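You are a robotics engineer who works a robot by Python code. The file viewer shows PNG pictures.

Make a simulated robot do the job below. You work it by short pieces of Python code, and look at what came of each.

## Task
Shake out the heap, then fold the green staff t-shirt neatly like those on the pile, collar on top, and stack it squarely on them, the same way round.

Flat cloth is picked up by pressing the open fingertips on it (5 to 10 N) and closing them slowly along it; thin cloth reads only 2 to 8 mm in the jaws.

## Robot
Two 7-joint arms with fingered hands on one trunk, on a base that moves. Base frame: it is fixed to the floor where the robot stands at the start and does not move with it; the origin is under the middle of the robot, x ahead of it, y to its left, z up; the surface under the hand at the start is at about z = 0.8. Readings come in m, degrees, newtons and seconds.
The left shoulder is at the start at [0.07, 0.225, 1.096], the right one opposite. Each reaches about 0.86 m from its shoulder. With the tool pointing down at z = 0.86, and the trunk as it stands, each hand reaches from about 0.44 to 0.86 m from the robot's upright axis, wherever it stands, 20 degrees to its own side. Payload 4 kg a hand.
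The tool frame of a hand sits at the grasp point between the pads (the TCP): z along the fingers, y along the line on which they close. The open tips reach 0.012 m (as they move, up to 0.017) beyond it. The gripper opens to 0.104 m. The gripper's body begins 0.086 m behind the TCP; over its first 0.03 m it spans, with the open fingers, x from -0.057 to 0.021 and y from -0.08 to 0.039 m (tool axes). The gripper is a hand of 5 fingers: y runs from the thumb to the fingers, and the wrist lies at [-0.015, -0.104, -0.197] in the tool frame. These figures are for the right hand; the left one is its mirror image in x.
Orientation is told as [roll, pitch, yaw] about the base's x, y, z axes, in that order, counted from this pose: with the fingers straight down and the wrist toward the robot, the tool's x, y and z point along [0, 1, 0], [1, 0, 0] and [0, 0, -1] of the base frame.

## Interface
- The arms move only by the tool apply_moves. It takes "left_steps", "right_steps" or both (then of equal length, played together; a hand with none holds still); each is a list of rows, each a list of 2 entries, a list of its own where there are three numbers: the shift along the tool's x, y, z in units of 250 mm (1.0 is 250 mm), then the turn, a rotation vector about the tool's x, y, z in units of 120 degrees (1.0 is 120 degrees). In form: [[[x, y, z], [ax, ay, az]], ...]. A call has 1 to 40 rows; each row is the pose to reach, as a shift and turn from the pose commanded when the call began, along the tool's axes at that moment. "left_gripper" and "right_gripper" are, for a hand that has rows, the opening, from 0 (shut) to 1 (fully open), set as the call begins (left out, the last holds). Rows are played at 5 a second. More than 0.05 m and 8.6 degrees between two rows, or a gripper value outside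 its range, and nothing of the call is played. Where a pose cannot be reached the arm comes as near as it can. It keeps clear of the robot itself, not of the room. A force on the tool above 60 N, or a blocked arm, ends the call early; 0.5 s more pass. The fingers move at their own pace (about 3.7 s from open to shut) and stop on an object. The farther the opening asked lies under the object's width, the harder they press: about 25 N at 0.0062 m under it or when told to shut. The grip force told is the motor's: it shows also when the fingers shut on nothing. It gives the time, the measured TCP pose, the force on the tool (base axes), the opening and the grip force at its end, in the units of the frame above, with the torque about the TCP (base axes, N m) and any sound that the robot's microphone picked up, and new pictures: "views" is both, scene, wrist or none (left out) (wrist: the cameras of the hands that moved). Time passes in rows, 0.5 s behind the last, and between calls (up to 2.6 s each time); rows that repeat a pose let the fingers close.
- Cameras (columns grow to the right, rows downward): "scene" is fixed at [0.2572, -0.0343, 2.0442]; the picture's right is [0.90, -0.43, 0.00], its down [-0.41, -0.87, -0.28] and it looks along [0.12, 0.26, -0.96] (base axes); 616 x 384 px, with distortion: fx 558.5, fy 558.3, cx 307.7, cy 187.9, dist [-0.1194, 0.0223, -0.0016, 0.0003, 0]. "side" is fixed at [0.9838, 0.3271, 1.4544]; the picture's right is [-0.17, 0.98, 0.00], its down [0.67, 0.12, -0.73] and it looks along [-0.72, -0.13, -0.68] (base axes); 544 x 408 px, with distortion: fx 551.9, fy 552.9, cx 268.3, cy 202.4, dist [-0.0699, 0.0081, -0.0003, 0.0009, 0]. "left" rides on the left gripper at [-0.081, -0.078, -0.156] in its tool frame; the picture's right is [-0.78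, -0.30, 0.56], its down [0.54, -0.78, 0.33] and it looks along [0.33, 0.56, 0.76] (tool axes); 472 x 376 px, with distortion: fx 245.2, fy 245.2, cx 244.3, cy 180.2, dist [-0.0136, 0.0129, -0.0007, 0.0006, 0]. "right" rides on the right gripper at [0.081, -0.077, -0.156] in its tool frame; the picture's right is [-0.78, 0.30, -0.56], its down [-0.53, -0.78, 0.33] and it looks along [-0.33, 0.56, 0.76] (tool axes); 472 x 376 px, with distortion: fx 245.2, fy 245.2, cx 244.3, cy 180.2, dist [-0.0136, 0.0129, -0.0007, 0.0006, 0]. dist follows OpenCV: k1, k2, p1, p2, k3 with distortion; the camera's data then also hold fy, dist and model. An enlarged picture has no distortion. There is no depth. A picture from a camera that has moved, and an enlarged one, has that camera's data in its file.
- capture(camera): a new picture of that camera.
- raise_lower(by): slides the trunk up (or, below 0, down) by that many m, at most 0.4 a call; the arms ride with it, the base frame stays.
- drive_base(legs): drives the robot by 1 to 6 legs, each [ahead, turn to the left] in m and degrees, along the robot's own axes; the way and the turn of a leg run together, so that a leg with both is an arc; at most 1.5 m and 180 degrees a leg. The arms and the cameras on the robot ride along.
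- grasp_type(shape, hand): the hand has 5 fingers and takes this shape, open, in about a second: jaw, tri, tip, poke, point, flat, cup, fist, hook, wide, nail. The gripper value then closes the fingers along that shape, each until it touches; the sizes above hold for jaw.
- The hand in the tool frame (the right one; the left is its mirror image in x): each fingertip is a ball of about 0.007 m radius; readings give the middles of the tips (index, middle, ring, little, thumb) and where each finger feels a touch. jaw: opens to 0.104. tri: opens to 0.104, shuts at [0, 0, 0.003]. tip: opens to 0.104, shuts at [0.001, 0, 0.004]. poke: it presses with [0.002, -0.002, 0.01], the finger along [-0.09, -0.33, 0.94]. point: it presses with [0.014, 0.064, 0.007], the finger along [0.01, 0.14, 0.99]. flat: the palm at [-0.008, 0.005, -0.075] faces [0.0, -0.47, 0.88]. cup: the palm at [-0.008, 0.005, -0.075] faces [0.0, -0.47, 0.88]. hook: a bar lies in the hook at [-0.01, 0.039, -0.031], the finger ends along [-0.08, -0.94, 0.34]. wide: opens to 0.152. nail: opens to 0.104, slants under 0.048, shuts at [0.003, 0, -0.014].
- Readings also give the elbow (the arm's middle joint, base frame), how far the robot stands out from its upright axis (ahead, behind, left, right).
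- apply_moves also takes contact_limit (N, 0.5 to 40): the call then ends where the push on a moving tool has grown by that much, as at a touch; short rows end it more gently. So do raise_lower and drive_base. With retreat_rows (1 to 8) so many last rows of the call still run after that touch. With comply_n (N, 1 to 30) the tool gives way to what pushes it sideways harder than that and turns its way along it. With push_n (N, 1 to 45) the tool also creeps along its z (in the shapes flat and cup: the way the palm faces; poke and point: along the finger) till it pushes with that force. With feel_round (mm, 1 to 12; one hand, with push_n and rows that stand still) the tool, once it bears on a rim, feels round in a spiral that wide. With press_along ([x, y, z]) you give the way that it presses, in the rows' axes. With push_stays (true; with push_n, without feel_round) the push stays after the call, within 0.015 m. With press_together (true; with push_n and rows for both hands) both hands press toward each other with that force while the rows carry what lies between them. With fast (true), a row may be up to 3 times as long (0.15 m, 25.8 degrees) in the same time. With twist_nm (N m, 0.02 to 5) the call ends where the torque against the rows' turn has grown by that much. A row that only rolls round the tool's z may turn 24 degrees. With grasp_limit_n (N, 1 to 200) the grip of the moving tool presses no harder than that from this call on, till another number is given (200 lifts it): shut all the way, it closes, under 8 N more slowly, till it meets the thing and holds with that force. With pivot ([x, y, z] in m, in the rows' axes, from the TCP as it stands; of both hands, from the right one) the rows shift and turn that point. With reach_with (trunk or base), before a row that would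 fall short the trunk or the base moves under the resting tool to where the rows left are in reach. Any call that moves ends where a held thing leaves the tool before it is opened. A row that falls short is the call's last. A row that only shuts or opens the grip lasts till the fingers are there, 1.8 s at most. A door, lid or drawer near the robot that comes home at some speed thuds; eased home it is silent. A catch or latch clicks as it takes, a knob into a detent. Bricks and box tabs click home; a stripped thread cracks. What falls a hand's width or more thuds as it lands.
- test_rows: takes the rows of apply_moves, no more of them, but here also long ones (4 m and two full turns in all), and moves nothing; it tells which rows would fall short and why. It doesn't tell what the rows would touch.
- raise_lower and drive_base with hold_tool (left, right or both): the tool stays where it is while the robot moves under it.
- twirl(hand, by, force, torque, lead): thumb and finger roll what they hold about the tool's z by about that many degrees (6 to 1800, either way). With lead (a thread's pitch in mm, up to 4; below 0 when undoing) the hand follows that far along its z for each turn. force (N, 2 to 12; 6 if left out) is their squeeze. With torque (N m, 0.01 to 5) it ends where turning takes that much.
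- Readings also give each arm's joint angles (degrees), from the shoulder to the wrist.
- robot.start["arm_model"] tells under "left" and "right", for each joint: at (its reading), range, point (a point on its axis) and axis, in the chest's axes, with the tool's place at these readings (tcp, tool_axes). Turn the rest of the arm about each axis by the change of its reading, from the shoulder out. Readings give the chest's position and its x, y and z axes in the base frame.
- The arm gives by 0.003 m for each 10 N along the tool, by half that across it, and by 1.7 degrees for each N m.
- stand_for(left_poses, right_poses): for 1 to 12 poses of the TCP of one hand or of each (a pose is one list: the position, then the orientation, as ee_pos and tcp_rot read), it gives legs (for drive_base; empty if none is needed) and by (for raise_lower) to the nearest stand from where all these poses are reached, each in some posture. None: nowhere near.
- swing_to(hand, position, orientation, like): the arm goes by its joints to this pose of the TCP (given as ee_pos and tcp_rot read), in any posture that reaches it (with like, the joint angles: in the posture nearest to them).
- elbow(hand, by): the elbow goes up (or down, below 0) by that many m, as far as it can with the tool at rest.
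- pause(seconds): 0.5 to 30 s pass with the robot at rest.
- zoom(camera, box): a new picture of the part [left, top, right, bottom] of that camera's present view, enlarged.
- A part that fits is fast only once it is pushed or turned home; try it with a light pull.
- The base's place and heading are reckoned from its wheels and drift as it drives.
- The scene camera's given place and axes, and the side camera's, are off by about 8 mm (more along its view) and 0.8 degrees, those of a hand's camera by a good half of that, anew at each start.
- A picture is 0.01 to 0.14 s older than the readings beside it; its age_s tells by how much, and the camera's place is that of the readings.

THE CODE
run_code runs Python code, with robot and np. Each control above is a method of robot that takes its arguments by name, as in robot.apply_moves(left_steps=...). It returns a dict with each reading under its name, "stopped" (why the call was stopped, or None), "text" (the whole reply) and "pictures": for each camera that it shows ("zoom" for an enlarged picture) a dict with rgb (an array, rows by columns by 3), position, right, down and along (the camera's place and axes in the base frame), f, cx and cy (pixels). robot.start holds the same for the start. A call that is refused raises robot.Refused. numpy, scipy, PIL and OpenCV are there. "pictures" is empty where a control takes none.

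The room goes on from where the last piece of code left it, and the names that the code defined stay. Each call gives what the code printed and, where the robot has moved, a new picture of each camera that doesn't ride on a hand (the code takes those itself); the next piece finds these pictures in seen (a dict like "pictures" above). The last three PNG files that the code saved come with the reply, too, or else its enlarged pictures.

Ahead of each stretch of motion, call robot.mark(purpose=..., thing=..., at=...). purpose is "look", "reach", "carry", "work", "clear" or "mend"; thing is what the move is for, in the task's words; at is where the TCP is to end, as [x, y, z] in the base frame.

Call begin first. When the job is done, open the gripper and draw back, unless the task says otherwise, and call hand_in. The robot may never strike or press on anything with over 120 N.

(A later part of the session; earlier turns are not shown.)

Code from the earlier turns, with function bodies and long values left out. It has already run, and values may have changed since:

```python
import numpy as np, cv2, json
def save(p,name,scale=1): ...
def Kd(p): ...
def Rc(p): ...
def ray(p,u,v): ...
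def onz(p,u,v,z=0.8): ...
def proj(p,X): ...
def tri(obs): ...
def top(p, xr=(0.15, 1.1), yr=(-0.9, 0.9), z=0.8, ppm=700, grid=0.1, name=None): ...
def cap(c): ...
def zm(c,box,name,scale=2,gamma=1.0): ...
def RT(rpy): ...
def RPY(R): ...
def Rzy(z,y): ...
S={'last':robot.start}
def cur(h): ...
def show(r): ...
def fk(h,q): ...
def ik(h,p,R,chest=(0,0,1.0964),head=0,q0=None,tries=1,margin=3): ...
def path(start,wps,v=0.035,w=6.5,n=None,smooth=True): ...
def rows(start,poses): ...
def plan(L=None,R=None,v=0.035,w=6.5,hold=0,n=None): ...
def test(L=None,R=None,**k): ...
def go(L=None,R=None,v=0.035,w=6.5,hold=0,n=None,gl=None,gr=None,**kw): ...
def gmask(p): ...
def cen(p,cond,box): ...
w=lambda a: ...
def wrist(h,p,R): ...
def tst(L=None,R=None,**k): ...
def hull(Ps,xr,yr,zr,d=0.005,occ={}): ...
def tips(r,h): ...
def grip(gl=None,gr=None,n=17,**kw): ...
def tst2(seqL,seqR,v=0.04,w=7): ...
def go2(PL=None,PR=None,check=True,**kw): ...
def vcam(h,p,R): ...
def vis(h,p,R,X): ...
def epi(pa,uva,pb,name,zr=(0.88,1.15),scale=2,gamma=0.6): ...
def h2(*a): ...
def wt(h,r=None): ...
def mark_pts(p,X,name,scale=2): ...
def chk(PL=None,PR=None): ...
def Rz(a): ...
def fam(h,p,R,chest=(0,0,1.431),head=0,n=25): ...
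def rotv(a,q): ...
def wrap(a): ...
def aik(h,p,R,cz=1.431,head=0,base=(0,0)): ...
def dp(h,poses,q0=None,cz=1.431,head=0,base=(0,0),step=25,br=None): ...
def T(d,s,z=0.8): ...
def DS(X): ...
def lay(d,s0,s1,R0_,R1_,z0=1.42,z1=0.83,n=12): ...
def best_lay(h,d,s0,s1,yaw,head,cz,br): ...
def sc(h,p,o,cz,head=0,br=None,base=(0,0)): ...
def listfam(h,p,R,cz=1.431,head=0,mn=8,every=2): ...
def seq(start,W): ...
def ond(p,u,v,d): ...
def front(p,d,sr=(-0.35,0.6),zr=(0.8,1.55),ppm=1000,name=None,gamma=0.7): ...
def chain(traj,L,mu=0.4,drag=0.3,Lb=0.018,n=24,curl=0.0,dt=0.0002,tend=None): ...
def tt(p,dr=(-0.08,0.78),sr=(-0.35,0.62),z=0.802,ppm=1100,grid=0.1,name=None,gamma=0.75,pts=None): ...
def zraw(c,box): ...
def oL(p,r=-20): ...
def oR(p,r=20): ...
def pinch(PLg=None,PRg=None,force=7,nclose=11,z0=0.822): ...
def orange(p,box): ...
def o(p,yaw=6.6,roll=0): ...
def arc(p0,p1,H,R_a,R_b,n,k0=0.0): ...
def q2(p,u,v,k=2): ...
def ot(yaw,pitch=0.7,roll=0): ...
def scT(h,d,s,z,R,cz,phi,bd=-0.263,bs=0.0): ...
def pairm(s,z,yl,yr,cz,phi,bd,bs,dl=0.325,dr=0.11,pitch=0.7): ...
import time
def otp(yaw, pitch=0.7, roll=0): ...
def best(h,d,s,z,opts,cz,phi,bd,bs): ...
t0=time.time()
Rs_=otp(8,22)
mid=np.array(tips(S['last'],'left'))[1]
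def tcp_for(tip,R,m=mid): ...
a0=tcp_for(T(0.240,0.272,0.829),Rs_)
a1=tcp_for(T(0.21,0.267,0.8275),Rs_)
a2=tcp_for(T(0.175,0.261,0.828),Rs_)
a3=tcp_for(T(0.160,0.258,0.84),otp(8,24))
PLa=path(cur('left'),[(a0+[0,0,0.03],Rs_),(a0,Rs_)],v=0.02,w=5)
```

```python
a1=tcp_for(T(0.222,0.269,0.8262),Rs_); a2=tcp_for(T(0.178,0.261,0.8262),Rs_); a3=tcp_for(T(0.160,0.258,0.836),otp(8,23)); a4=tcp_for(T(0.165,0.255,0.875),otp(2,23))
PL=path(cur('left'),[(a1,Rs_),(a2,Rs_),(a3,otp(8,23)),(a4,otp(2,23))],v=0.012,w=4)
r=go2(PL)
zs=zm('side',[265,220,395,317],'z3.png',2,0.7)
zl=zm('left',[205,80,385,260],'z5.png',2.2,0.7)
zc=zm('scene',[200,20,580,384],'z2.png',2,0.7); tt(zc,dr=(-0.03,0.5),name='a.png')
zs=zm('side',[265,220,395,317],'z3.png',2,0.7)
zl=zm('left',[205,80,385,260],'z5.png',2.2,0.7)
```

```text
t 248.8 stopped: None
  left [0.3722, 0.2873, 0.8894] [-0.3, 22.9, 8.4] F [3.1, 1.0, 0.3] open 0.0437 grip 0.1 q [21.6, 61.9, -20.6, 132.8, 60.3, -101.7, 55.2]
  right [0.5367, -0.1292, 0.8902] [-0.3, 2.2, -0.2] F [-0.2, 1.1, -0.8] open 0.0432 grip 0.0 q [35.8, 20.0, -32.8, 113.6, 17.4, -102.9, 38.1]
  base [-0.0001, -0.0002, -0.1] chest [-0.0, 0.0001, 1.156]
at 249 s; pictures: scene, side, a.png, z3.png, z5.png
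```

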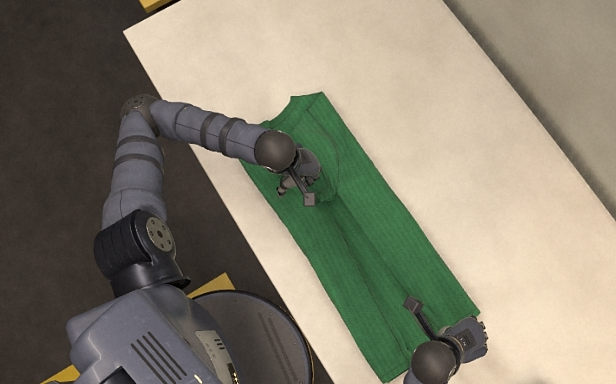

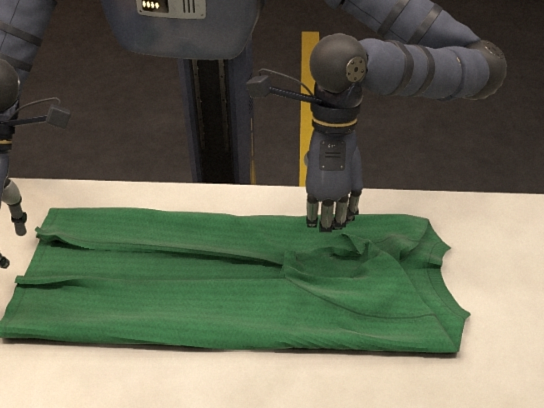

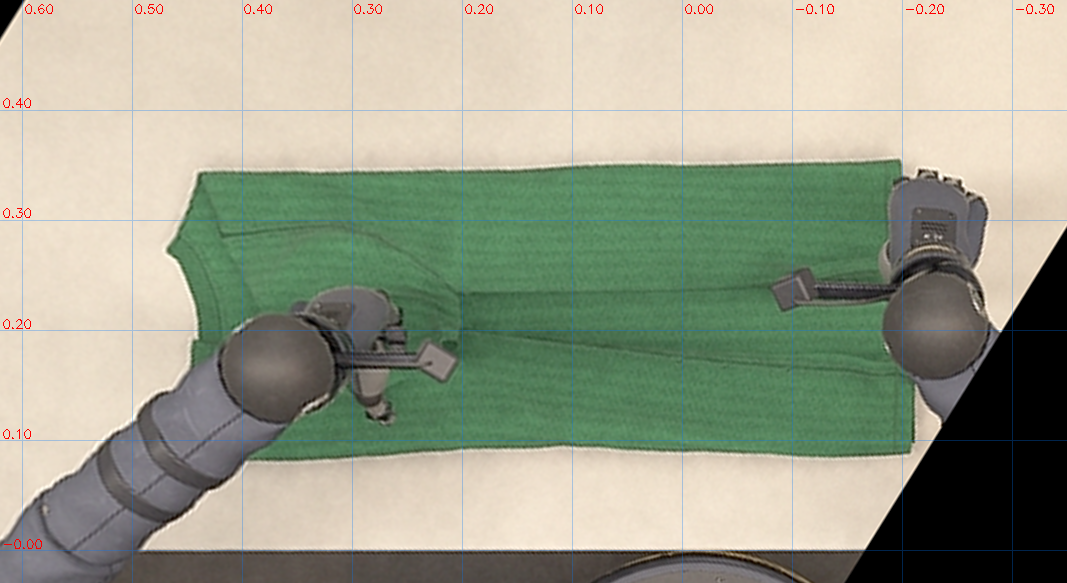

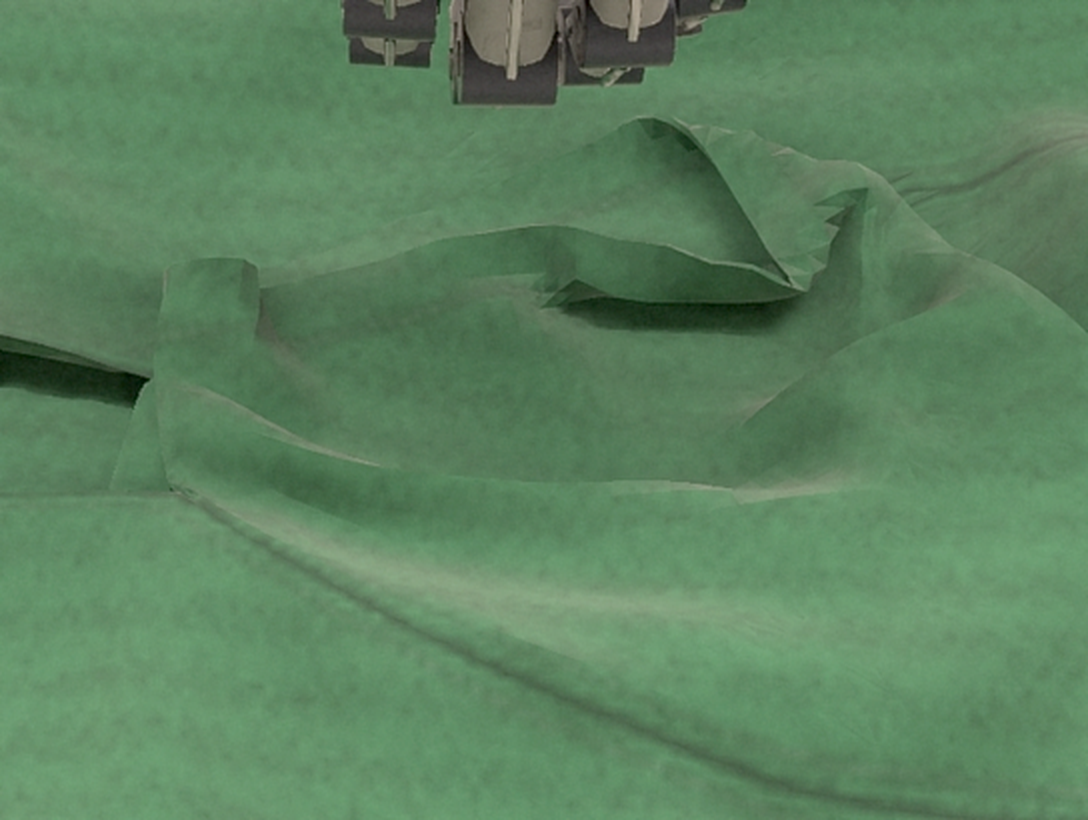

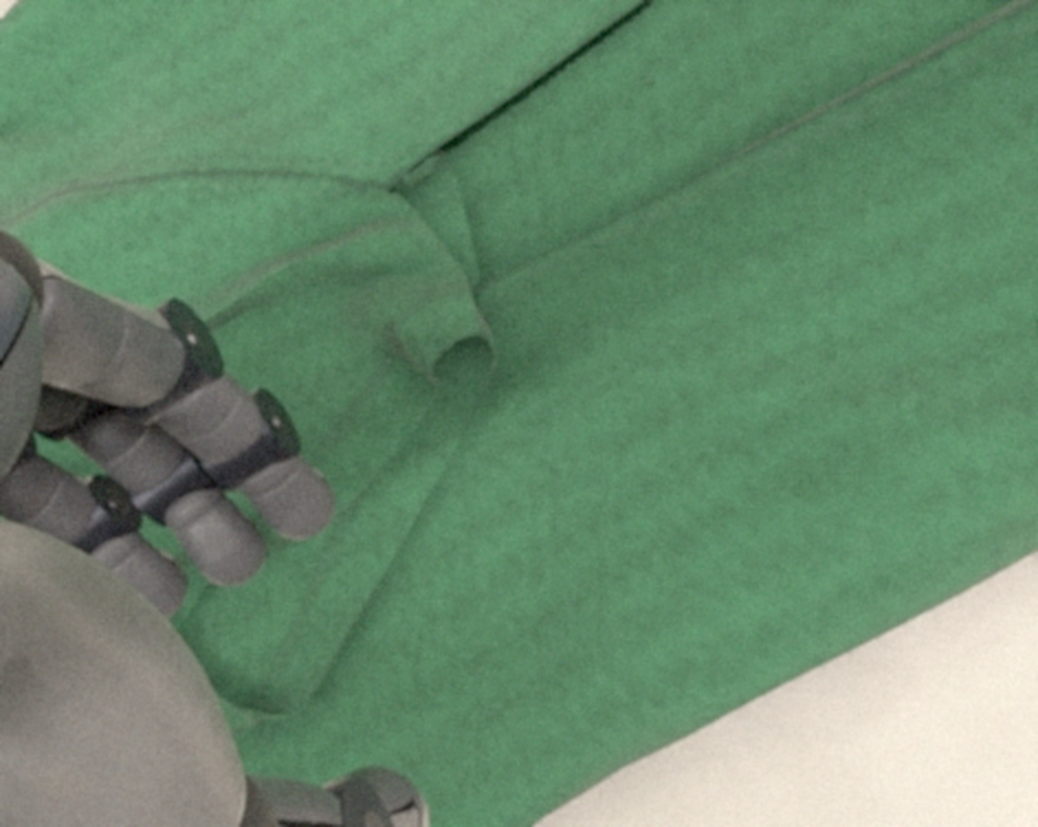

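```python
def arcmove(bd,bs,phi,L,turn):
    a0=np.radians(phi); da=np.radians(turn)
    ch=L if abs(da)<1e-6 else L*np.sin(da/2)/(da/2)
    return bd+ch*np.cos(a0+da/2), bs+ch*np.sin(a0+da/2), phi+turn
def pm(s,z,yl,yr,cz,st,pit=(0.7,),dl=0.327,dr=0.116):
    bd,bs,phi=st
    return (best('left',dl,s,z,[ot(yl,p) for p in pit],cz,phi,bd,bs),best('right',dr,s,z,[ot(yr,p) for p in pit],cz,phi,bd,bs))
for st in [(-0.22,0.16,-45),(-0.22,0.22,-48),(-0.22,0.22,-53),(-0.20,0.22,-50),(-0.20,0.26,-52),(-0.24,0.18,-45)]:
    print(st,'K1',pm(-0.192,0.813,-103,-90,1.215,st),'K1b',pm(-0.28,0.93,-100,-88,1.215,st),pm(-0.32,0.93,-100,-88,1.215,st),pm(-0.35,0.93,-100,-88,1.215,st,(-15,)),'K3',pm(-0.14,1.11,-90,-75,1.33,st),pm(-0.14,1.11,-90,-75,1.33,st,(-20,)))
    for L,t in ((0,35),(-0.08,32),(-0.14,30)):
        s2=arcmove(*st,L,t)
        print('     ',np.round(s2,3),'K3',pm(-0.14,1.11,-90,-75,1.33,s2),pm(-0.14,1.11,-90,-75,1.33,s2,(-20,)),'K4',[pm(x,0.815,-85,-68,1.33,s2) for x in (0.14,0.18,0.22)])
print(S['last']['text'][-1500:])
```

```text
(-0.22, 0.16, -45) K1 (39, 14) K1b (28, 23) (17, 26) (20, 22) K3 (56, 13) (60, 1)
      [ -0.22   0.16 -10.  ] K3 (-3, 9) (10, -1) K4 [(34, 3), (40, -1), (44, -9)]
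      [ -0.289   0.198 -13.   ] K3 (-99, 21) (-99, 12) K4 [(23, 5), (29, -1), (34, -9)]
      [ -0.34    0.229 -15.   ] K3 (-99, 24) (-99, 14) K4 [(-99, 3), (-99, -3), (-99, -10)]
(-0.22, 0.22, -48) K1 (33, 17) K1b (17, 24) (-99, 27) (-99, 24) K3 (51, 17) (60, 7)
      [ -0.22   0.22 -13.  ] K3 (-99, 12) (2, 7) K4 [(30, 9), (36, 4), (41, 0)]
      [ -0.287   0.262 -16.   ] K3 (-99, 21) (-99, 12) K4 [(18, 11), (25, 6), (32, 0)]
      [ -0.336   0.295 -18.   ] K3 (-99, 26) (-99, 16) K4 [(-99, 11), (-99, 4), (-99, -1)]
(-0.22, 0.22, -53) K1 (42, 11) K1b (29, 19) (14, 21) (19, 19) K3 (59, 12) (60, 4)
      [ -0.22   0.22 -18.  ] K3 (-2, 18) (11, 9) K4 [(37, 6), (43, 2), (49, -4)]
      [ -0.283   0.268 -21.   ] K3 (-99, 23) (-99, 15) K4 [(27, 8), (34, 2), (40, -3)]
      [ -0.329   0.305 -23.   ] K3 (-99, 27) (-99, 18) K4 [(-99, 7), (21, 1), (29, -4)]
(-0.2, 0.22, -50) K1 (37, 18) K1b (24, 25) (-99, 28) (14, 24) K3 (54, 17) (60, 7)
      [ -0.2    0.22 -15.  ] K3 (-6, 9) (8, 5) K4 [(35, 7), (41, 3), (46, 0)]
      [ -0.265   0.264 -18.   ] K3 (-99, 21) (-99, 12) K4 [(25, 11), (32, 6), (38, 0)]
      [ -0.313   0.299 -20.   ] K3 (-99, 26) (-99, 16) K4 [(-99, 11), (20, 5), (28, 0)]
(-0.2, 0.26, -52) K1 (32, 18) K1b (16, 25) (-99, 26) (-99, 25) K3 (51, 19) (60, 10)
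      [ -0.2    0.26 -17.  ] K3 (-99, 13) (3, 8) K4 [(32, 11), (38, 6), (44, 2)]
      [ -0.264   0.306 -20.   ] K3 (-99, 25) (-99, 14) K4 [(21, 14), (29, 10), (35, 5)]
      [ -0.311   0.343 -22.   ] K3 (-99, 28) (-99, 17) K4 [(-99, 16), (15, 10), (25, 4)]
(-0.24, 0.18, -45) K1 (34, 14) K1b (20, 23) (-99, 26) (-99, 22) K3 (52, 13) (60, 3)
      [ -0.24   0.18 -10.  ] K3 (-15, 14) (3, 3) K4 [(29, 5), (34, 0), (40, -6)]
      [ -0.309   0.218 -13.   ] K3 (-99, 22) (-99, 11) K4 [(12, 7), (21, 0), (27, -7)]
      [ -0.36    0.249 -15.   ] K3 (-99, 24) (-99, 16) K4 [(-99, 4), (-99, -1), (-99, -9)]
time: 248.8
left_ee_pos: [0.3722, 0.2873, 0.8894]
left_tcp_rot: [-0.3, 22.9, 8.4]
left_contact_force: [3.1, 1.0, 0.3]
left_wrist_torque: [-0.25, 0.43, -0.32]
left_opening: 0.0437
left_grasp_force: 0.1
left_shape: jaw
left_fingertips: [[-0.0057, 0.0288, 0.0036], [0.0109, 0.0285, 0.0036], [0.0267, 0.0292, -0.0008], [0.0419, 0.0313, -0.012], [-0.0003, -0.0305, 0.0035]]
left_joint angles: [21.6, 61.9, -20.6, 132.8, 60.3, -101.7, 55.2]
left_elbow: [0.147, 0.513, 1.013]
right_ee_pos: [0.5367, -0.1292, 0.8902]
right_tcp_rot: [-0.3, 2.2, -0.2]
right_contact_force: [-0.2, 1.1, -0.8]
right_wrist_torque: [-0.06, 0.04, -0.01]
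right_opening: 0.0432
right_grasp_force: 0.0
right_shape: jaw
right_fingertips: [[0.0059, 0.0287, 0.0039], [-0.0106, 0.0285, 0.0036], [-0.0286, 0.0289, 0.0004], [-0.0428, 0.0317, -0.0119], [-0.0002, -0.0304, 0.0035]]
right_joint angles: [35.8, 20.0, -32.8, 113.6, 17.4, -102.9, 38.1]
right_elbow: [0.267, -0.328, 0.911]
left joints allow a turn about the tool's z of: [220.0, -110.0]
trunk travel left (down, up): [-0.651, 0.289]
robot x, y, heading: [-0.0001, -0.0002, -0.1]
stands out: [0.6, 0.27, 0.59, 0.4]
chest position: [-0.0, 0.0001, 1.156]
chest axes: [[1.0, 0.0, 0.0], [0.0, 1.0, -0.0001], [0.0, 0.0001, 1.0]]
at 249 s; pictures: none, as the robot has not moved
```

```python
t0=time.time()
res=[]
for bd in (-0.16,-0.19,-0.22):
  for bs in (0.28,0.32,0.36,0.40):
    for phi in (-50,-55,-60,-65):
      for cz in (1.156,1.20):
        k=pm(-0.192,0.813,-100,-88,cz,(bd,bs,phi))
        if min(k)>=8: res.append((bs,bd,phi,cz,k))
for x in res: print(x)
print(time.time()-t0)
for bd in (-0.24,-0.28,-0.32):
  for ds in (-0.12,-0.16,-0.20,-0.24):
    print(bd,ds,max((min(pm(ds,0.815,-85,-70,cz,(bd,0,phi))),cz,phi) for cz in (1.2,1.27,1.33) for phi in range(-40,1,5)))
```

```text
(0.28, -0.16, -50, 1.156, (30, 27))
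(0.28, -0.16, -50, 1.2, (28, 27))
(0.28, -0.16, -55, 1.156, (39, 23))
(0.28, -0.16, -55, 1.2, (36, 22))
(0.28, -0.16, -60, 1.156, (47, 18))
(0.28, -0.16, -60, 1.2, (45, 17))
(0.28, -0.16, -65, 1.156, (56, 11))
(0.28, -0.16, -65, 1.2, (53, 10))
(0.32, -0.16, -50, 1.156, (21, 30))
(0.32, -0.16, -50, 1.2, (17, 30))
(0.32, -0.16, -55, 1.156, (30, 25))
(0.32, -0.16, -55, 1.2, (28, 25))
(0.32, -0.16, -60, 1.156, (40, 19))
(0.32, -0.16, -60, 1.2, (37, 18))
(0.32, -0.16, -65, 1.156, (48, 12))
(0.32, -0.16, -65, 1.2, (46, 11))
(0.36, -0.16, -55, 1.156, (20, 27))
(0.36, -0.16, -55, 1.2, (15, 26))
(0.36, -0.16, -60, 1.156, (31, 20))
(0.36, -0.16, -60, 1.2, (27, 19))
(0.36, -0.16, -65, 1.156, (40, 13))
(0.36, -0.16, -65, 1.2, (37, 11))
(0.4, -0.16, -60, 1.156, (17, 20))
(0.4, -0.16, -65, 1.156, (30, 12))
(0.4, -0.16, -65, 1.2, (26, 10))
(0.28, -0.19, -50, 1.156, (29, 24))
(0.28, -0.19, -50, 1.2, (26, 24))
(0.28, -0.19, -55, 1.156, (38, 19))
(0.28, -0.19, -55, 1.2, (36, 18))
(0.28, -0.19, -60, 1.156, (47, 12))
(0.28, -0.19, -60, 1.2, (45, 11))
(0.32, -0.19, -50, 1.156, (18, 26))
(0.32, -0.19, -50, 1.2, (13, 26))
(0.32, -0.19, -55, 1.156, (29, 21))
(0.32, -0.19, -55, 1.2, (26, 20))
(0.32, -0.19, -60, 1.156, (39, 14))
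(0.32, -0.19, -60, 1.2, (36, 13))
(0.36, -0.19, -55, 1.156, (16, 22))
(0.36, -0.19, -60, 1.156, (29, 14))
(0.36, -0.19, -60, 1.2, (25, 13))
(0.28, -0.22, -50, 1.156, (27, 21))
(0.28, -0.22, -50, 1.2, (24, 20))
(0.28, -0.22, -55, 1.156, (37, 14))
(0.28, -0.22, -55, 1.2, (34, 13))
(0.32, -0.22, -50, 1.156, (12, 23))
(0.32, -0.22, -55, 1.156, (27, 16))
(0.32, -0.22, -55, 1.2, (22, 14))
(0.32, -0.22, -60, 1.156, (38, 8))
(0.36, -0.22, -60, 1.156, (25, 8))
0.0919032096862793
-0.24 -0.12 (12, 1.33, -15)
-0.24 -0.16 (15, 1.33, -15)
-0.24 -0.2 (18, 1.33, -20)
-0.24 -0.24 (19, 1.33, -25)
-0.28 -0.12 (12, 1.27, -10)
-0.28 -0.16 (16, 1.27, -15)
-0.28 -0.2 (17, 1.27, -20)
-0.28 -0.24 (18, 1.27, -25)
-0.32 -0.12 (14, 1.2, -10)
-0.32 -0.16 (15, 1.2, -15)
-0.32 -0.2 (16, 1.2, -20)
-0.32 -0.24 (17, 1.2, -25)
at 249 s; pictures: none, as the robot has not moved
```

```python
for st in [(-0.175,0.33,-57),(-0.175,0.35,-59),(-0.19,0.33,-56)]:
    print(st,'K1',pm(-0.192,0.813,-100,-88,1.18,st),'lift',pm(-0.195,0.88,-100,-88,1.18,st))
    cz=1.31
    for s,z,yl,yr in [(-0.195,1.01,-100,-88),(-0.12,1.07,-95,-83),(-0.05,1.10,-90,-78),(0.02,1.11,-88,-74)]:
        print('   rise',s,z,pm(s,z,yl,yr,cz,st),pm(s,z,yl,yr,cz,st,(-15,)),pm(s,z,yl,yr,cz,st,(15,)))
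    for legs in ([(-0.2,40)],[(-0.17,8),(0,32)],[(-0.2,15),(0,25)]):
        s2=st; out=[]
        for L,t in legs:
            for f in (0.5,1):
                x=arcmove(*s2,L*f,t*f); out.append(pm(0.02,1.11,-88,-74,cz,x,(-15,)))
            s2=x
        print('   ',legs,np.round(s2,3),out,'down',[pm(s,z,-85,-70,cz,s2) for s,z in ((0.12,1.07),(0.22,0.98),(0.30,0.89),(0.34,0.815))])
```

```text
(-0.175, 0.33, -57) K1 (30, 20) lift (33, 22)
   rise -0.195 1.01 (33, 22) (42, 17) (20, 23)
   rise -0.12 1.07 (50, 19) (58, 13) (40, 22)
   rise -0.05 1.1 (57, 15) (55, 8) (49, 18)
   rise 0.02 1.11 (49, 8) (38, 1) (47, 12)
    [(-0.2, 40)] [ -0.332   0.448 -17.   ] [(37, 19), (-99, 18)] down [(-99, 25), (5, 21), (17, 12), (-99, 5)]
    [(-0.17, 8), (0, 32)] [ -0.277   0.466 -17.   ] [(60, 9), (44, 15), (12, 22), (-99, 15)] down [(-99, 23), (13, 19), (24, 14), (24, 11)]
    [(-0.2, 15), (0, 25)] [ -0.305   0.482 -17.   ] [(57, 12), (24, 20), (-99, 23), (-99, 18)] down [(-99, 23), (4, 23), (16, 16), (14, 12)]
(-0.175, 0.35, -59) K1 (29, 18) lift (32, 20)
   rise -0.195 1.01 (32, 20) (41, 17) (16, 20)
   rise -0.12 1.07 (49, 18) (58, 14) (40, 20)
   rise -0.05 1.1 (57, 15) (58, 9) (49, 17)
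   rise 0.02 1.11 (51, 8) (40, 2) (47, 12)
    [(-0.2, 40)] [ -0.327   0.473 -19.   ] [(36, 20), (-99, 19)] down [(-99, 26), (4, 22), (17, 14), (13, 7)]
    [(-0.17, 8), (0, 32)] [ -0.272   0.489 -19.   ] [(60, 10), (44, 15), (10, 24), (-99, 18)] down [(-99, 22), (13, 20), (24, 16), (24, 12)]
    [(-0.2, 15), (0, 25)] [ -0.299   0.506 -19.   ] [(56, 14), (23, 21), (-99, 24), (-99, 19)] down [(-99, 24), (3, 23), (16, 18), (15, 14)]
(-0.19, 0.33, -56) K1 (27, 19) lift (30, 21)
   rise -0.195 1.01 (30, 21) (39, 17) (14, 22)
   rise -0.12 1.07 (48, 18) (56, 13) (38, 21)
   rise -0.05 1.1 (58, 14) (60, 8) (49, 17)
   rise 0.02 1.11 (54, 7) (43, 0) (47, 11)
    [(-0.2, 40)] [ -0.349   0.445 -16.   ] [(34, 18), (-99, 19)] down [(-99, 25), (-99, 22), (-99, 12), (-99, 4)]
    [(-0.17, 8), (0, 32)] [ -0.295   0.464 -16.   ] [(60, 8), (42, 14), (6, 23), (-99, 15)] down [(-99, 23), (9, 20), (20, 15), (19, 11)]
    [(-0.2, 15), (0, 25)] [ -0.322   0.479 -16.   ] [(55, 11), (19, 19), (-99, 23), (-99, 18)] down [(-99, 24), (-99, 24), (9, 16), (-99, 12)]
at 249 s; pictures: none, as the robot has not moved
```

```python
def basest():
    x,y,hd=S['last']['robot x, y, heading']; q=DS(np.array([x,y,0.]))
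    return q[0],q[1],hd-6.6
print(basest())
st=basest(); tgt=(-0.178,0.34,-58)
ang=np.degrees(np.arctan2(tgt[1]-st[1],tgt[0]-st[0]))-180; L=np.hypot(tgt[1]-st[1],tgt[0]-st[0])
legs=[[0,round(ang-st[2],1)],[-round(L,3),0],[0,round(tgt[2]-ang,1)]]; print(legs)
robot.mark(purpose='reach',thing='hem corners of the green t-shirt',at=T(0.327,-0.192,0.822).tolist())
r=robot.raise_lower(by=0.035); show(r)
r=robot.drive_base(legs=legs); show(r); print(basest())
zc=zm('scene',[200,20,580,384],'z2.png',2,0.7); tt(zc,dr=(-0.03,0.5),name='a.png')
save(cap('left'),'l.png',2); save(cap('right'),'r.png',2)
```

```text
(np.float64(-0.26312232470665864), np.float64(-0.00018718083807079265), -6.699999999999999)
[[0, np.float64(-97.3)], [np.float64(-0.351), 0], [0, np.float64(46.0)]]
t 249.8 stopped: None
  left [0.3726, 0.2881, 0.9238] [-0.1, 22.8, 8.5] F [1.3, -0.1, -1.0] open 0.0437 grip 0.2 q [21.4, 61.9, -20.6, 132.8, 60.0, -101.7, 55.2]
  right [0.5372, -0.1292, 0.9243] [-0.3, 2.3, -0.2] F [-0.1, 0.6, -0.6] open 0.0432 grip 0.1 q [36.0, 20.5, -33.4, 113.5, 17.9, -102.5, 38.7]
  base [-0.0001, -0.0002, -0.1] chest [0.0005, 0.0002, 1.1915]
t 258.4 stopped: None
  left [0.4941, 0.2518, 0.9244] [-0.1, 22.7, -42.4] F [0.4, 0.8, -0.8] open 0.0437 grip 0.0 q [21.4, 61.9, -20.6, 132.8, 60.0, -101.8, 55.2]
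  right [0.2733, -0.1389, 0.925] [-0.3, 2.2, -51.2] F [0.4, -0.5, -0.1] open 0.0432 grip 0.0 q [36.0, 20.5, -33.3, 113.6, 17.9, -102.6, 38.6]
  base [0.035, 0.3605, -50.8] chest [0.0359, 0.3595, 1.1915]
(np.float64(-0.18679711045130773), np.float64(0.3540880817316926), -57.4)
at 258 s; pictures: scene, side, a.png, l.png, r.png
```

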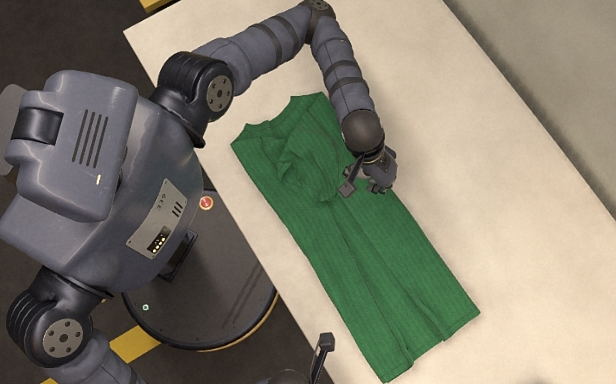

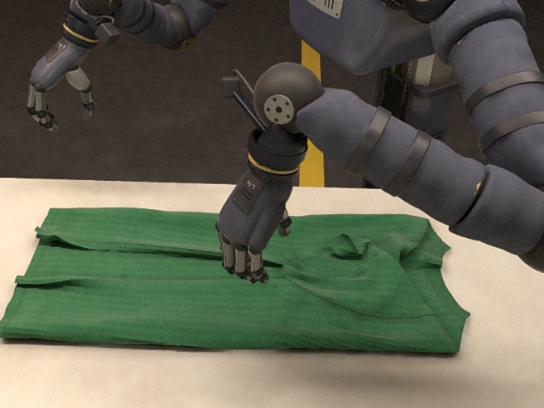

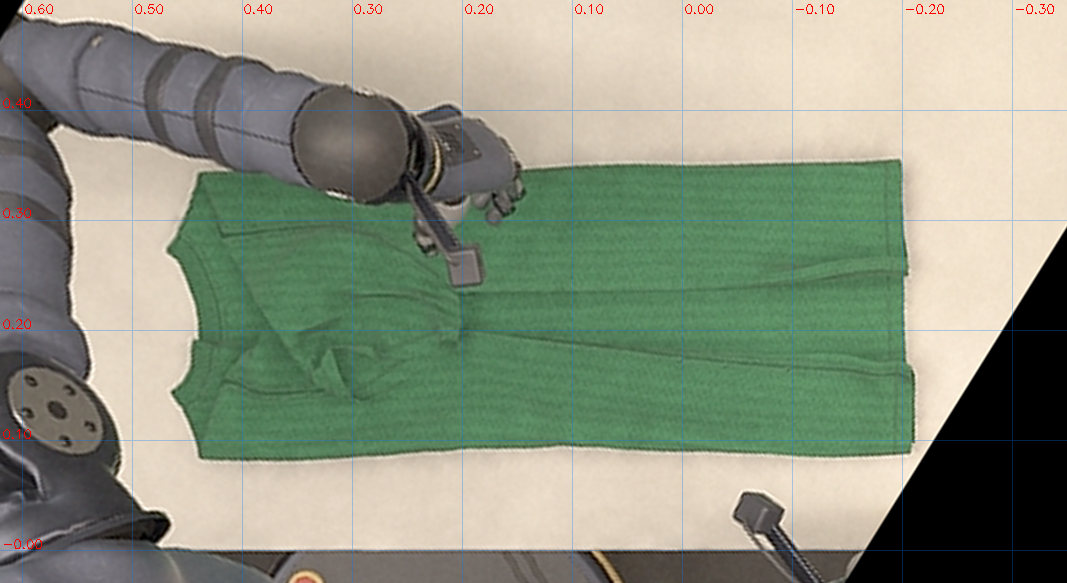

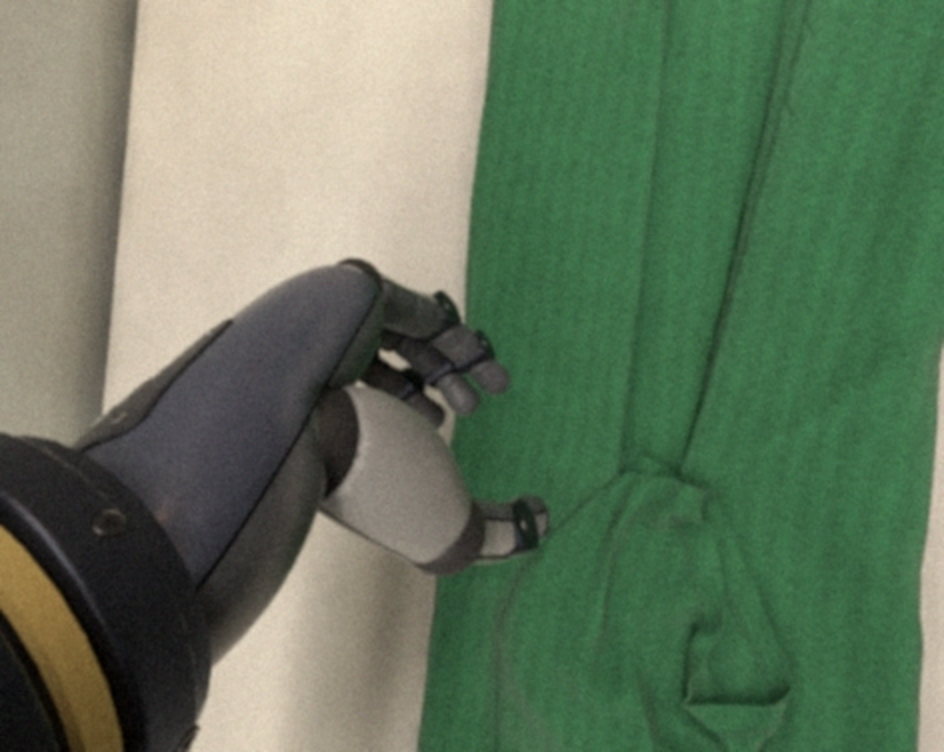

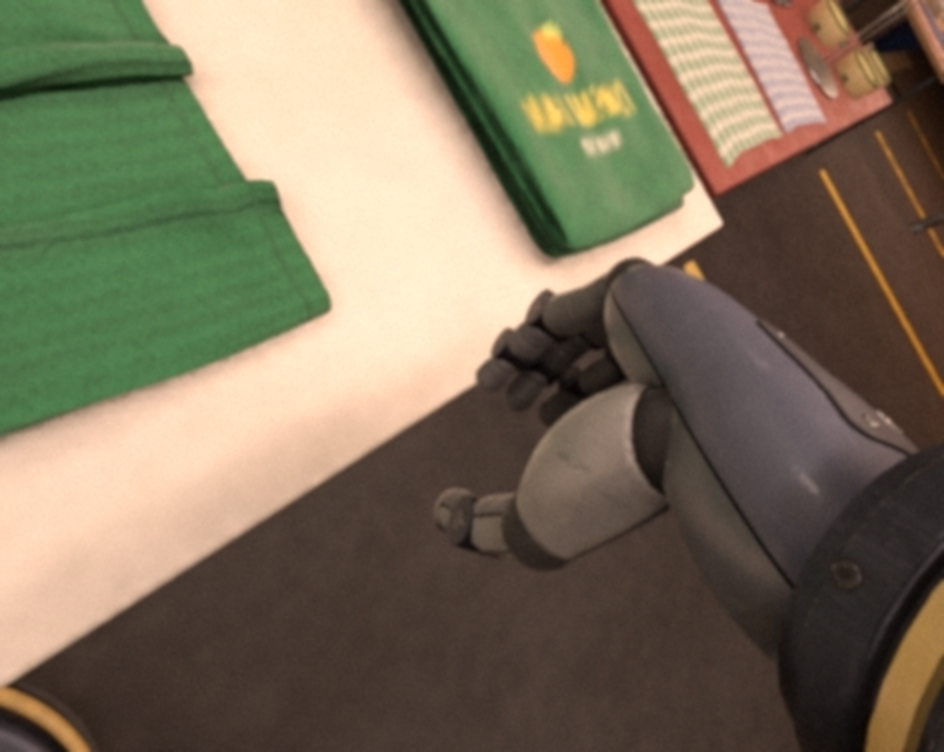

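```python
pr=cap('right'); pl=cap('left'); V1={'pr':pr,'pl':pl}
def corr(p,du,dv):
    q=dict(p); q['cx']=p['cx']+du; q['cy']=p['cy']+dv; return q
for nm,(u,v),z in [('near hem corner',(329,306),0.805),('near flap inner',(273,183),0.812),('far flap inner',(190,72),0.812),('edge a',(0,686),0.8005),('edge b',(470,390),0.8005),('table corner',(722,224),0.8005),('pile near-left',(553,255),0.803),('pile near-right top',(692,185),0.83)]:
    print(nm,DS(onz(pr,*h2(u,v),z)).round(3),DS(onz(corr(pr,-1.5,-4.5),*h2(u,v),z)).round(3))
for nm,(u,v),z in [('far armpit',(622,470),0.815),('near armpit',(682,472),0.812),('far edge',(493,0),0.805),('far edge',(420,750),0.805),('near edge',(922,580),0.805)]:
    print(nm,DS(onz(pl,*h2(u,v),z)).round(3),DS(onz(corr(pl,3.5,-5),*h2(u,v),z)).round(3))
V1['zp']=zm('right',[190,0,380,150],'zp2.png',2.5,0.7)
tt(zc,dr=(0.04,0.40),sr=(-0.26,0.0),z=0.807,ppm=2500,grid=0.05,name='a.png')
tt(corr(pr,-1.5,-4.5),dr=(-0.03,0.40),sr=(-0.8,0.0),z=0.807,ppm=1500,grid=0.05,name='b.png')
```

```text
near hem corner [ 0.099 -0.198  0.805] [ 0.093 -0.197  0.805]
near flap inner [ 0.179 -0.202  0.812] [ 0.173 -0.201  0.812]
far flap inner [ 0.256 -0.19   0.812] [ 0.25  -0.189  0.812]
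edge a [ 0.004 -0.009  0.8  ] [ 0.001 -0.008  0.8  ]
edge b [ 0.01  -0.263  0.8  ] [ 0.003 -0.262  0.8  ]
table corner [ 0.029 -0.748  0.8  ] [ 0.016 -0.743  0.8  ]
pile near-left [ 0.075 -0.411  0.803] [ 0.067 -0.408  0.803]
pile near-right top [ 0.084 -0.657  0.83 ] [ 0.073 -0.652  0.83 ]
far armpit [0.221 0.214 0.815] [0.224 0.22  0.815]
near armpit [0.19  0.208 0.812] [0.193 0.214 0.812]
far edge [ 0.349 -0.068  0.805] [ 0.353 -0.062  0.805]
far edge [0.326 0.441 0.805] [0.33  0.45  0.805]
near edge [0.08  0.234 0.805] [0.082 0.24  0.805]
at 258 s; pictures: zp2.png, a.png, b.png
```

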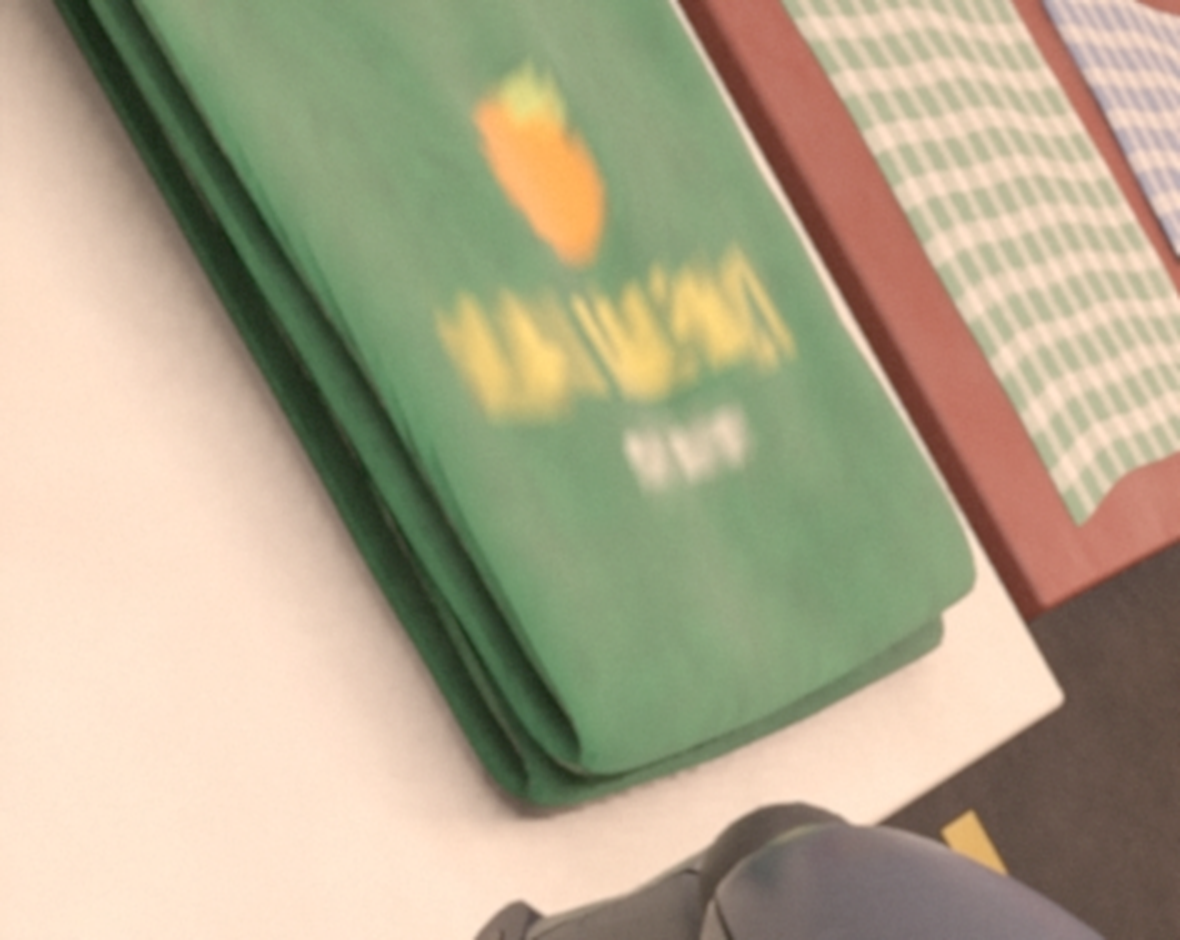

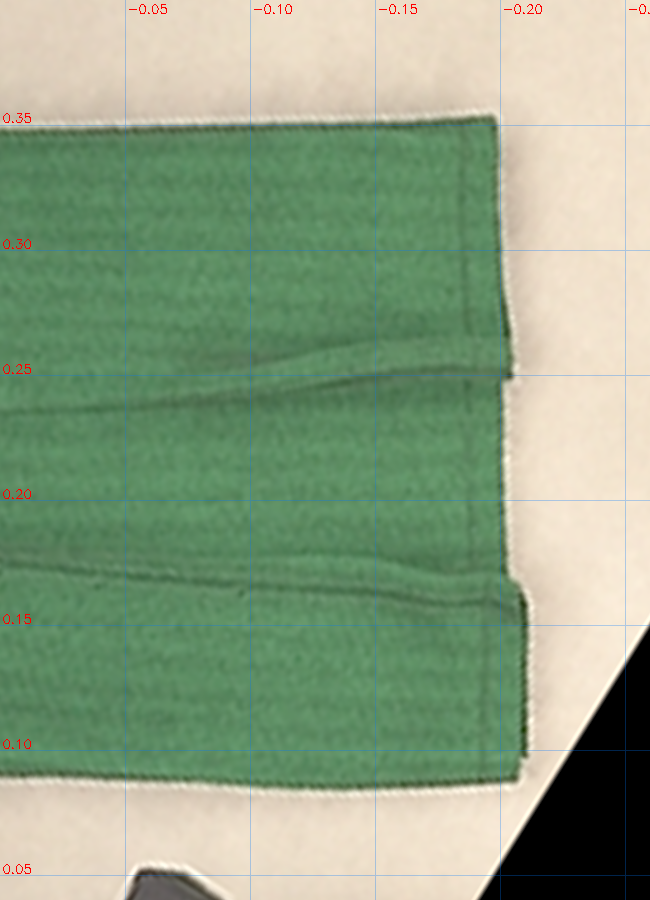

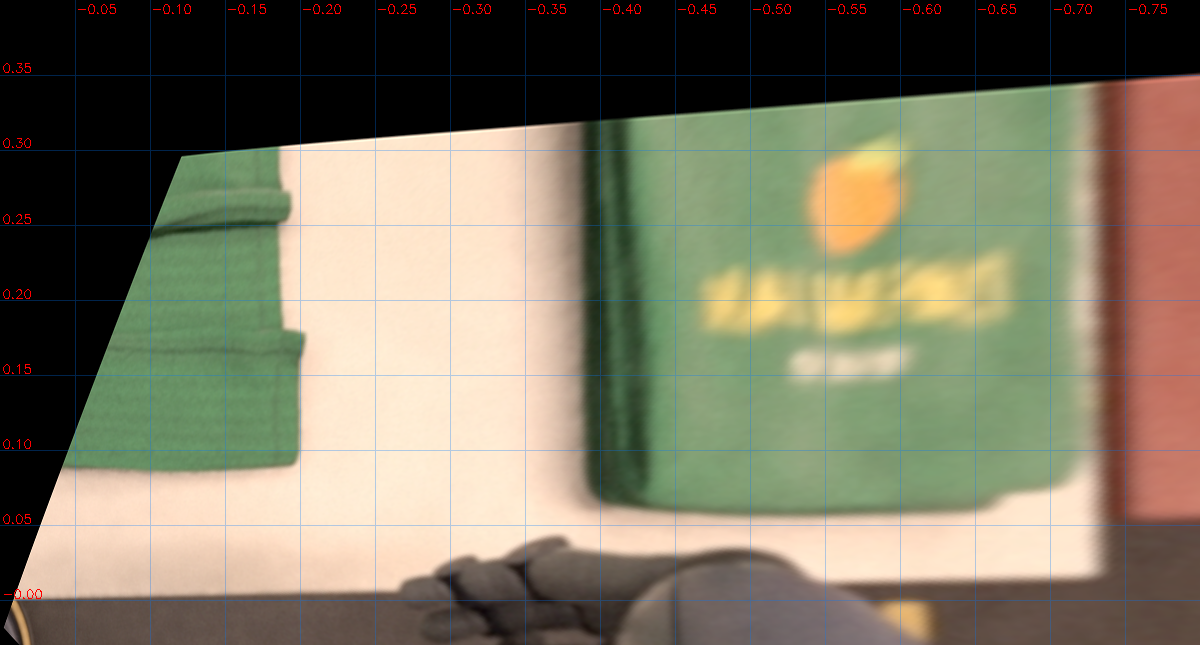

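```python
YL,YR=-98,-86
hL=T(0.330,-0.177,0.848); hR=T(0.122,-0.186,0.848)
PL=path(cur('left'),[(T(0.315,-0.07,0.905),ot(-85,6)),(T(0.33,-0.165,0.875),ot(YL+1,1)),(hL,ot(YL))],n=15)
PR=path(cur('right'),[(T(0.085,-0.182,0.90),ot(-78,1)),(T(0.118,-0.186,0.872),ot(YR+1,1)),(hR,ot(YR))],n=15)
print(chk(PL+[(T(0.33,-0.177,0.81),ot(YL))],PR+[(T(0.122,-0.186,0.81),ot(YR))]))
r=go2(PL,PR)
pr=cap('right'); pl=cap('left'); save(pl,'l.png',2); save(pr,'r.png',2)
zc=zm('scene',[330,230,560,384],'z2.png',2,0.7)
for h in ['left','right']: print(h,DS(wt(h)).round(3).tolist())
```

```text
every row is in reach
t 262.7 stopped: None
  left [0.6095, -0.1074, 0.847] [-0.1, 0.7, -91.2] F [1.3, -1.0, 0.4] open 0.0437 grip 0.0 q [59.0, 15.3, -40.0, 46.4, 57.4, -61.3, -28.3]
  right [0.4031, -0.1404, 0.848] [0.0, 0.7, -79.5] F [0.3, 1.1, -0.2] open 0.0432 grip 0.2 q [46.2, 0.9, -48.8, 76.1, -0.5, -96.4, 70.4]
  base [0.035, 0.3605, -50.8] chest [0.0363, 0.36, 1.1918]
left [[0.321, -0.204, 0.843], [0.337, -0.206, 0.843], [0.353, -0.209, 0.847], [0.367, -0.214, 0.859], [0.334, -0.146, 0.844]]
right [[0.129, -0.214, 0.844], [0.113, -0.215, 0.844], [0.095, -0.217, 0.847], [0.081, -0.22, 0.86], [0.119, -0.155, 0.845]]
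at 263 s; pictures: scene, side, l.png, r.png, z2.png
```

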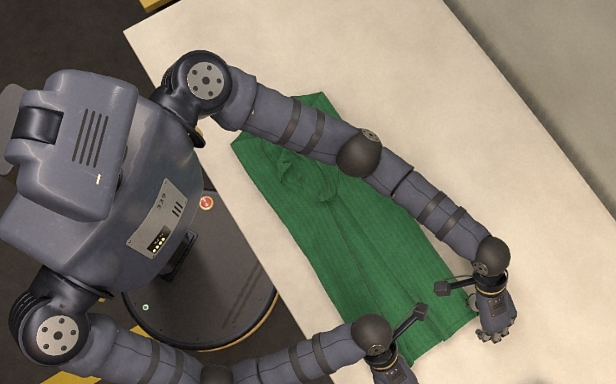

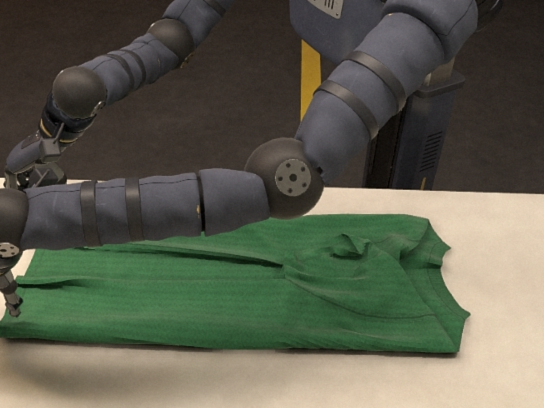

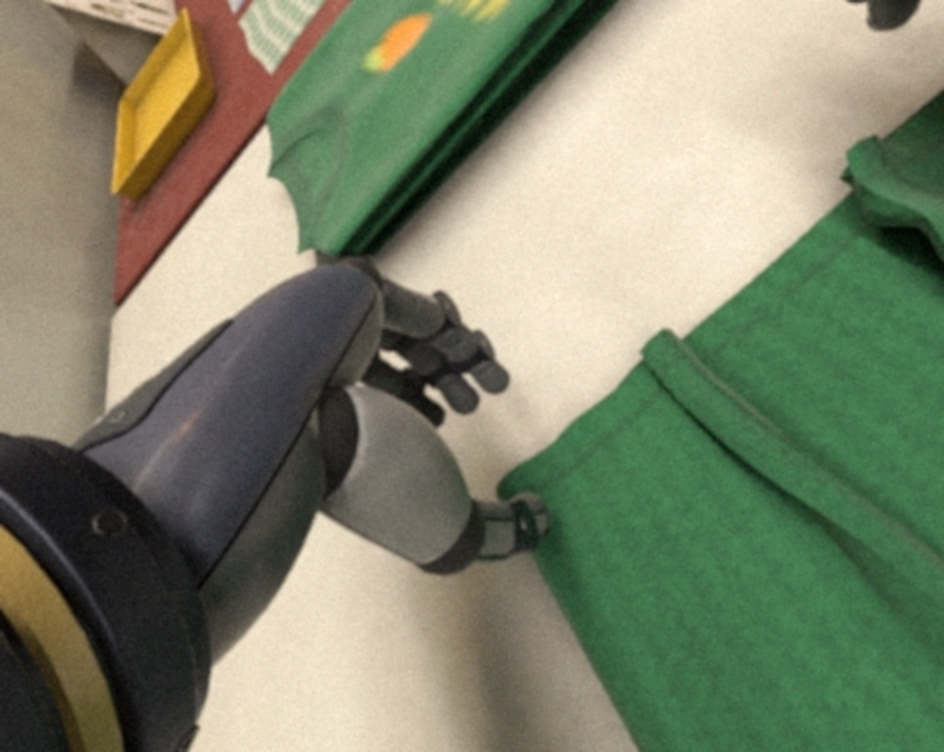

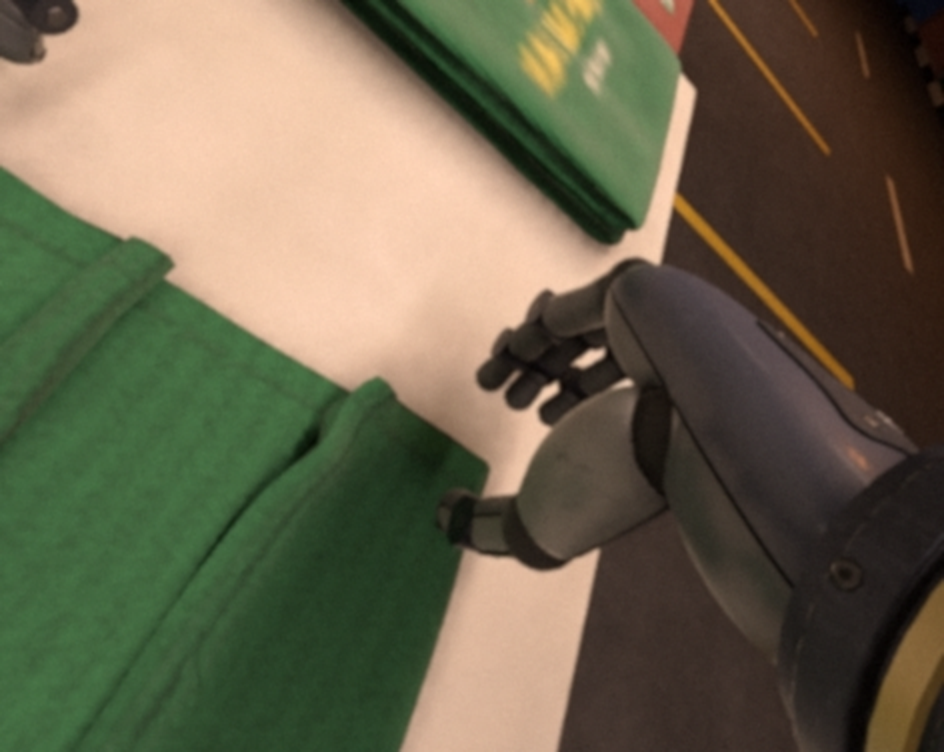

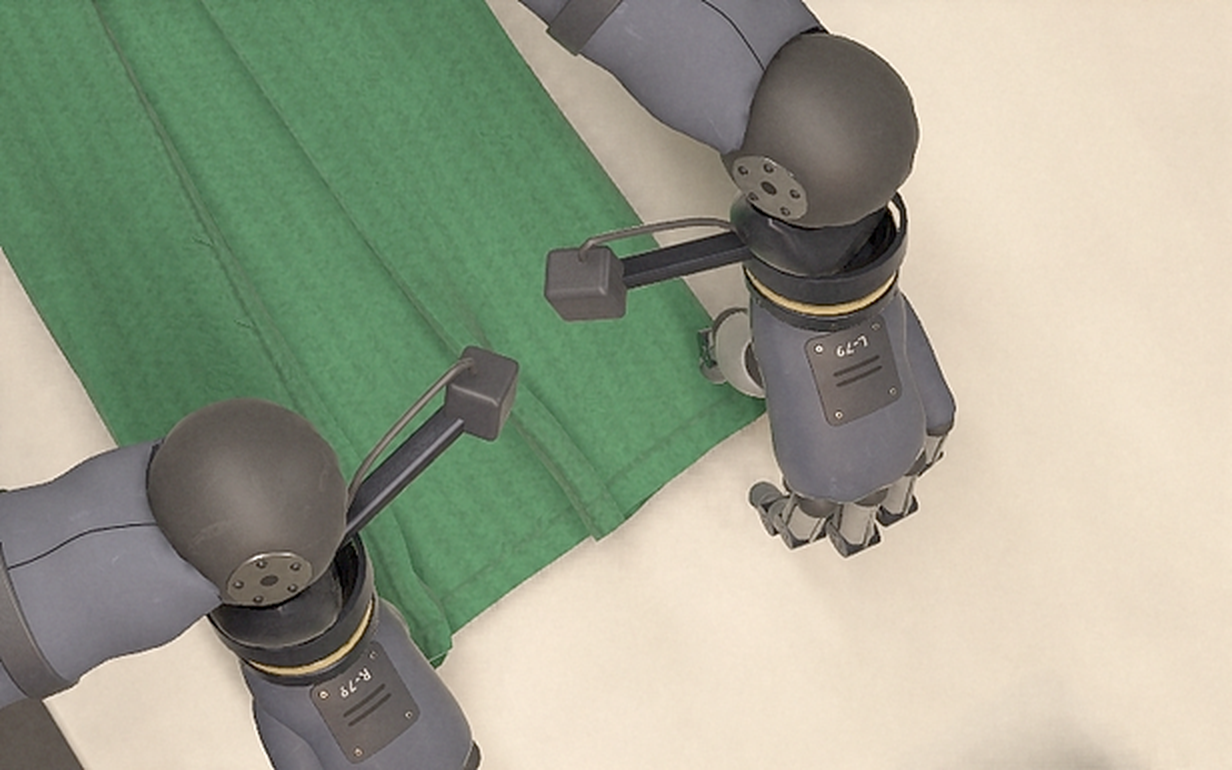

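```python
V2={'pr':pr,'pl':pl}
cr=lambda p: corr(p,-1.5,-4.5); cl=lambda p: corr(p,3.5,-5)
for nm,(u,v),z in [('near corner',(487,465),0.805),('near flap inner',(383,380),0.815),('base hem',(350,392),0.803),('base hem',(165,280),0.803),('near edge',(402,750),0.805)]:
    print('R',nm,DS(onz(cr(pr),*h2(u,v),z)).round(3))
for nm,(u,v),z in [('far corner',(500,488),0.806),('far flap hem',(640,365),0.806),('base hem',(690,338),0.803),('base hem',(850,195),0.803),('far edge',(638,750),0.805)]:
    print('L',nm,DS(onz(cl(pl),*h2(u,v),z)).round(3))
V2['zl']=zm('left',[110,0,320,150],'zp3.png',2.5,0.7)
V2['zr']=zm('right',[160,0,360,140],'zp4.png',2.5,0.7)
```

```text
R near corner [ 0.094 -0.199  0.805]
R near flap inner [ 0.161 -0.199  0.815]
R base hem [ 0.168 -0.191  0.803]
R base hem [ 0.25  -0.187  0.803]
R near edge [ 0.082 -0.087  0.805]
L far corner [ 0.359 -0.18   0.806]
L far flap hem [ 0.274 -0.185  0.806]
L base hem [ 0.251 -0.182  0.803]
L base hem [ 0.172 -0.189  0.803]
L far edge [ 0.355 -0.074  0.805]
at 263 s; pictures: zp3.png, zp4.png
```

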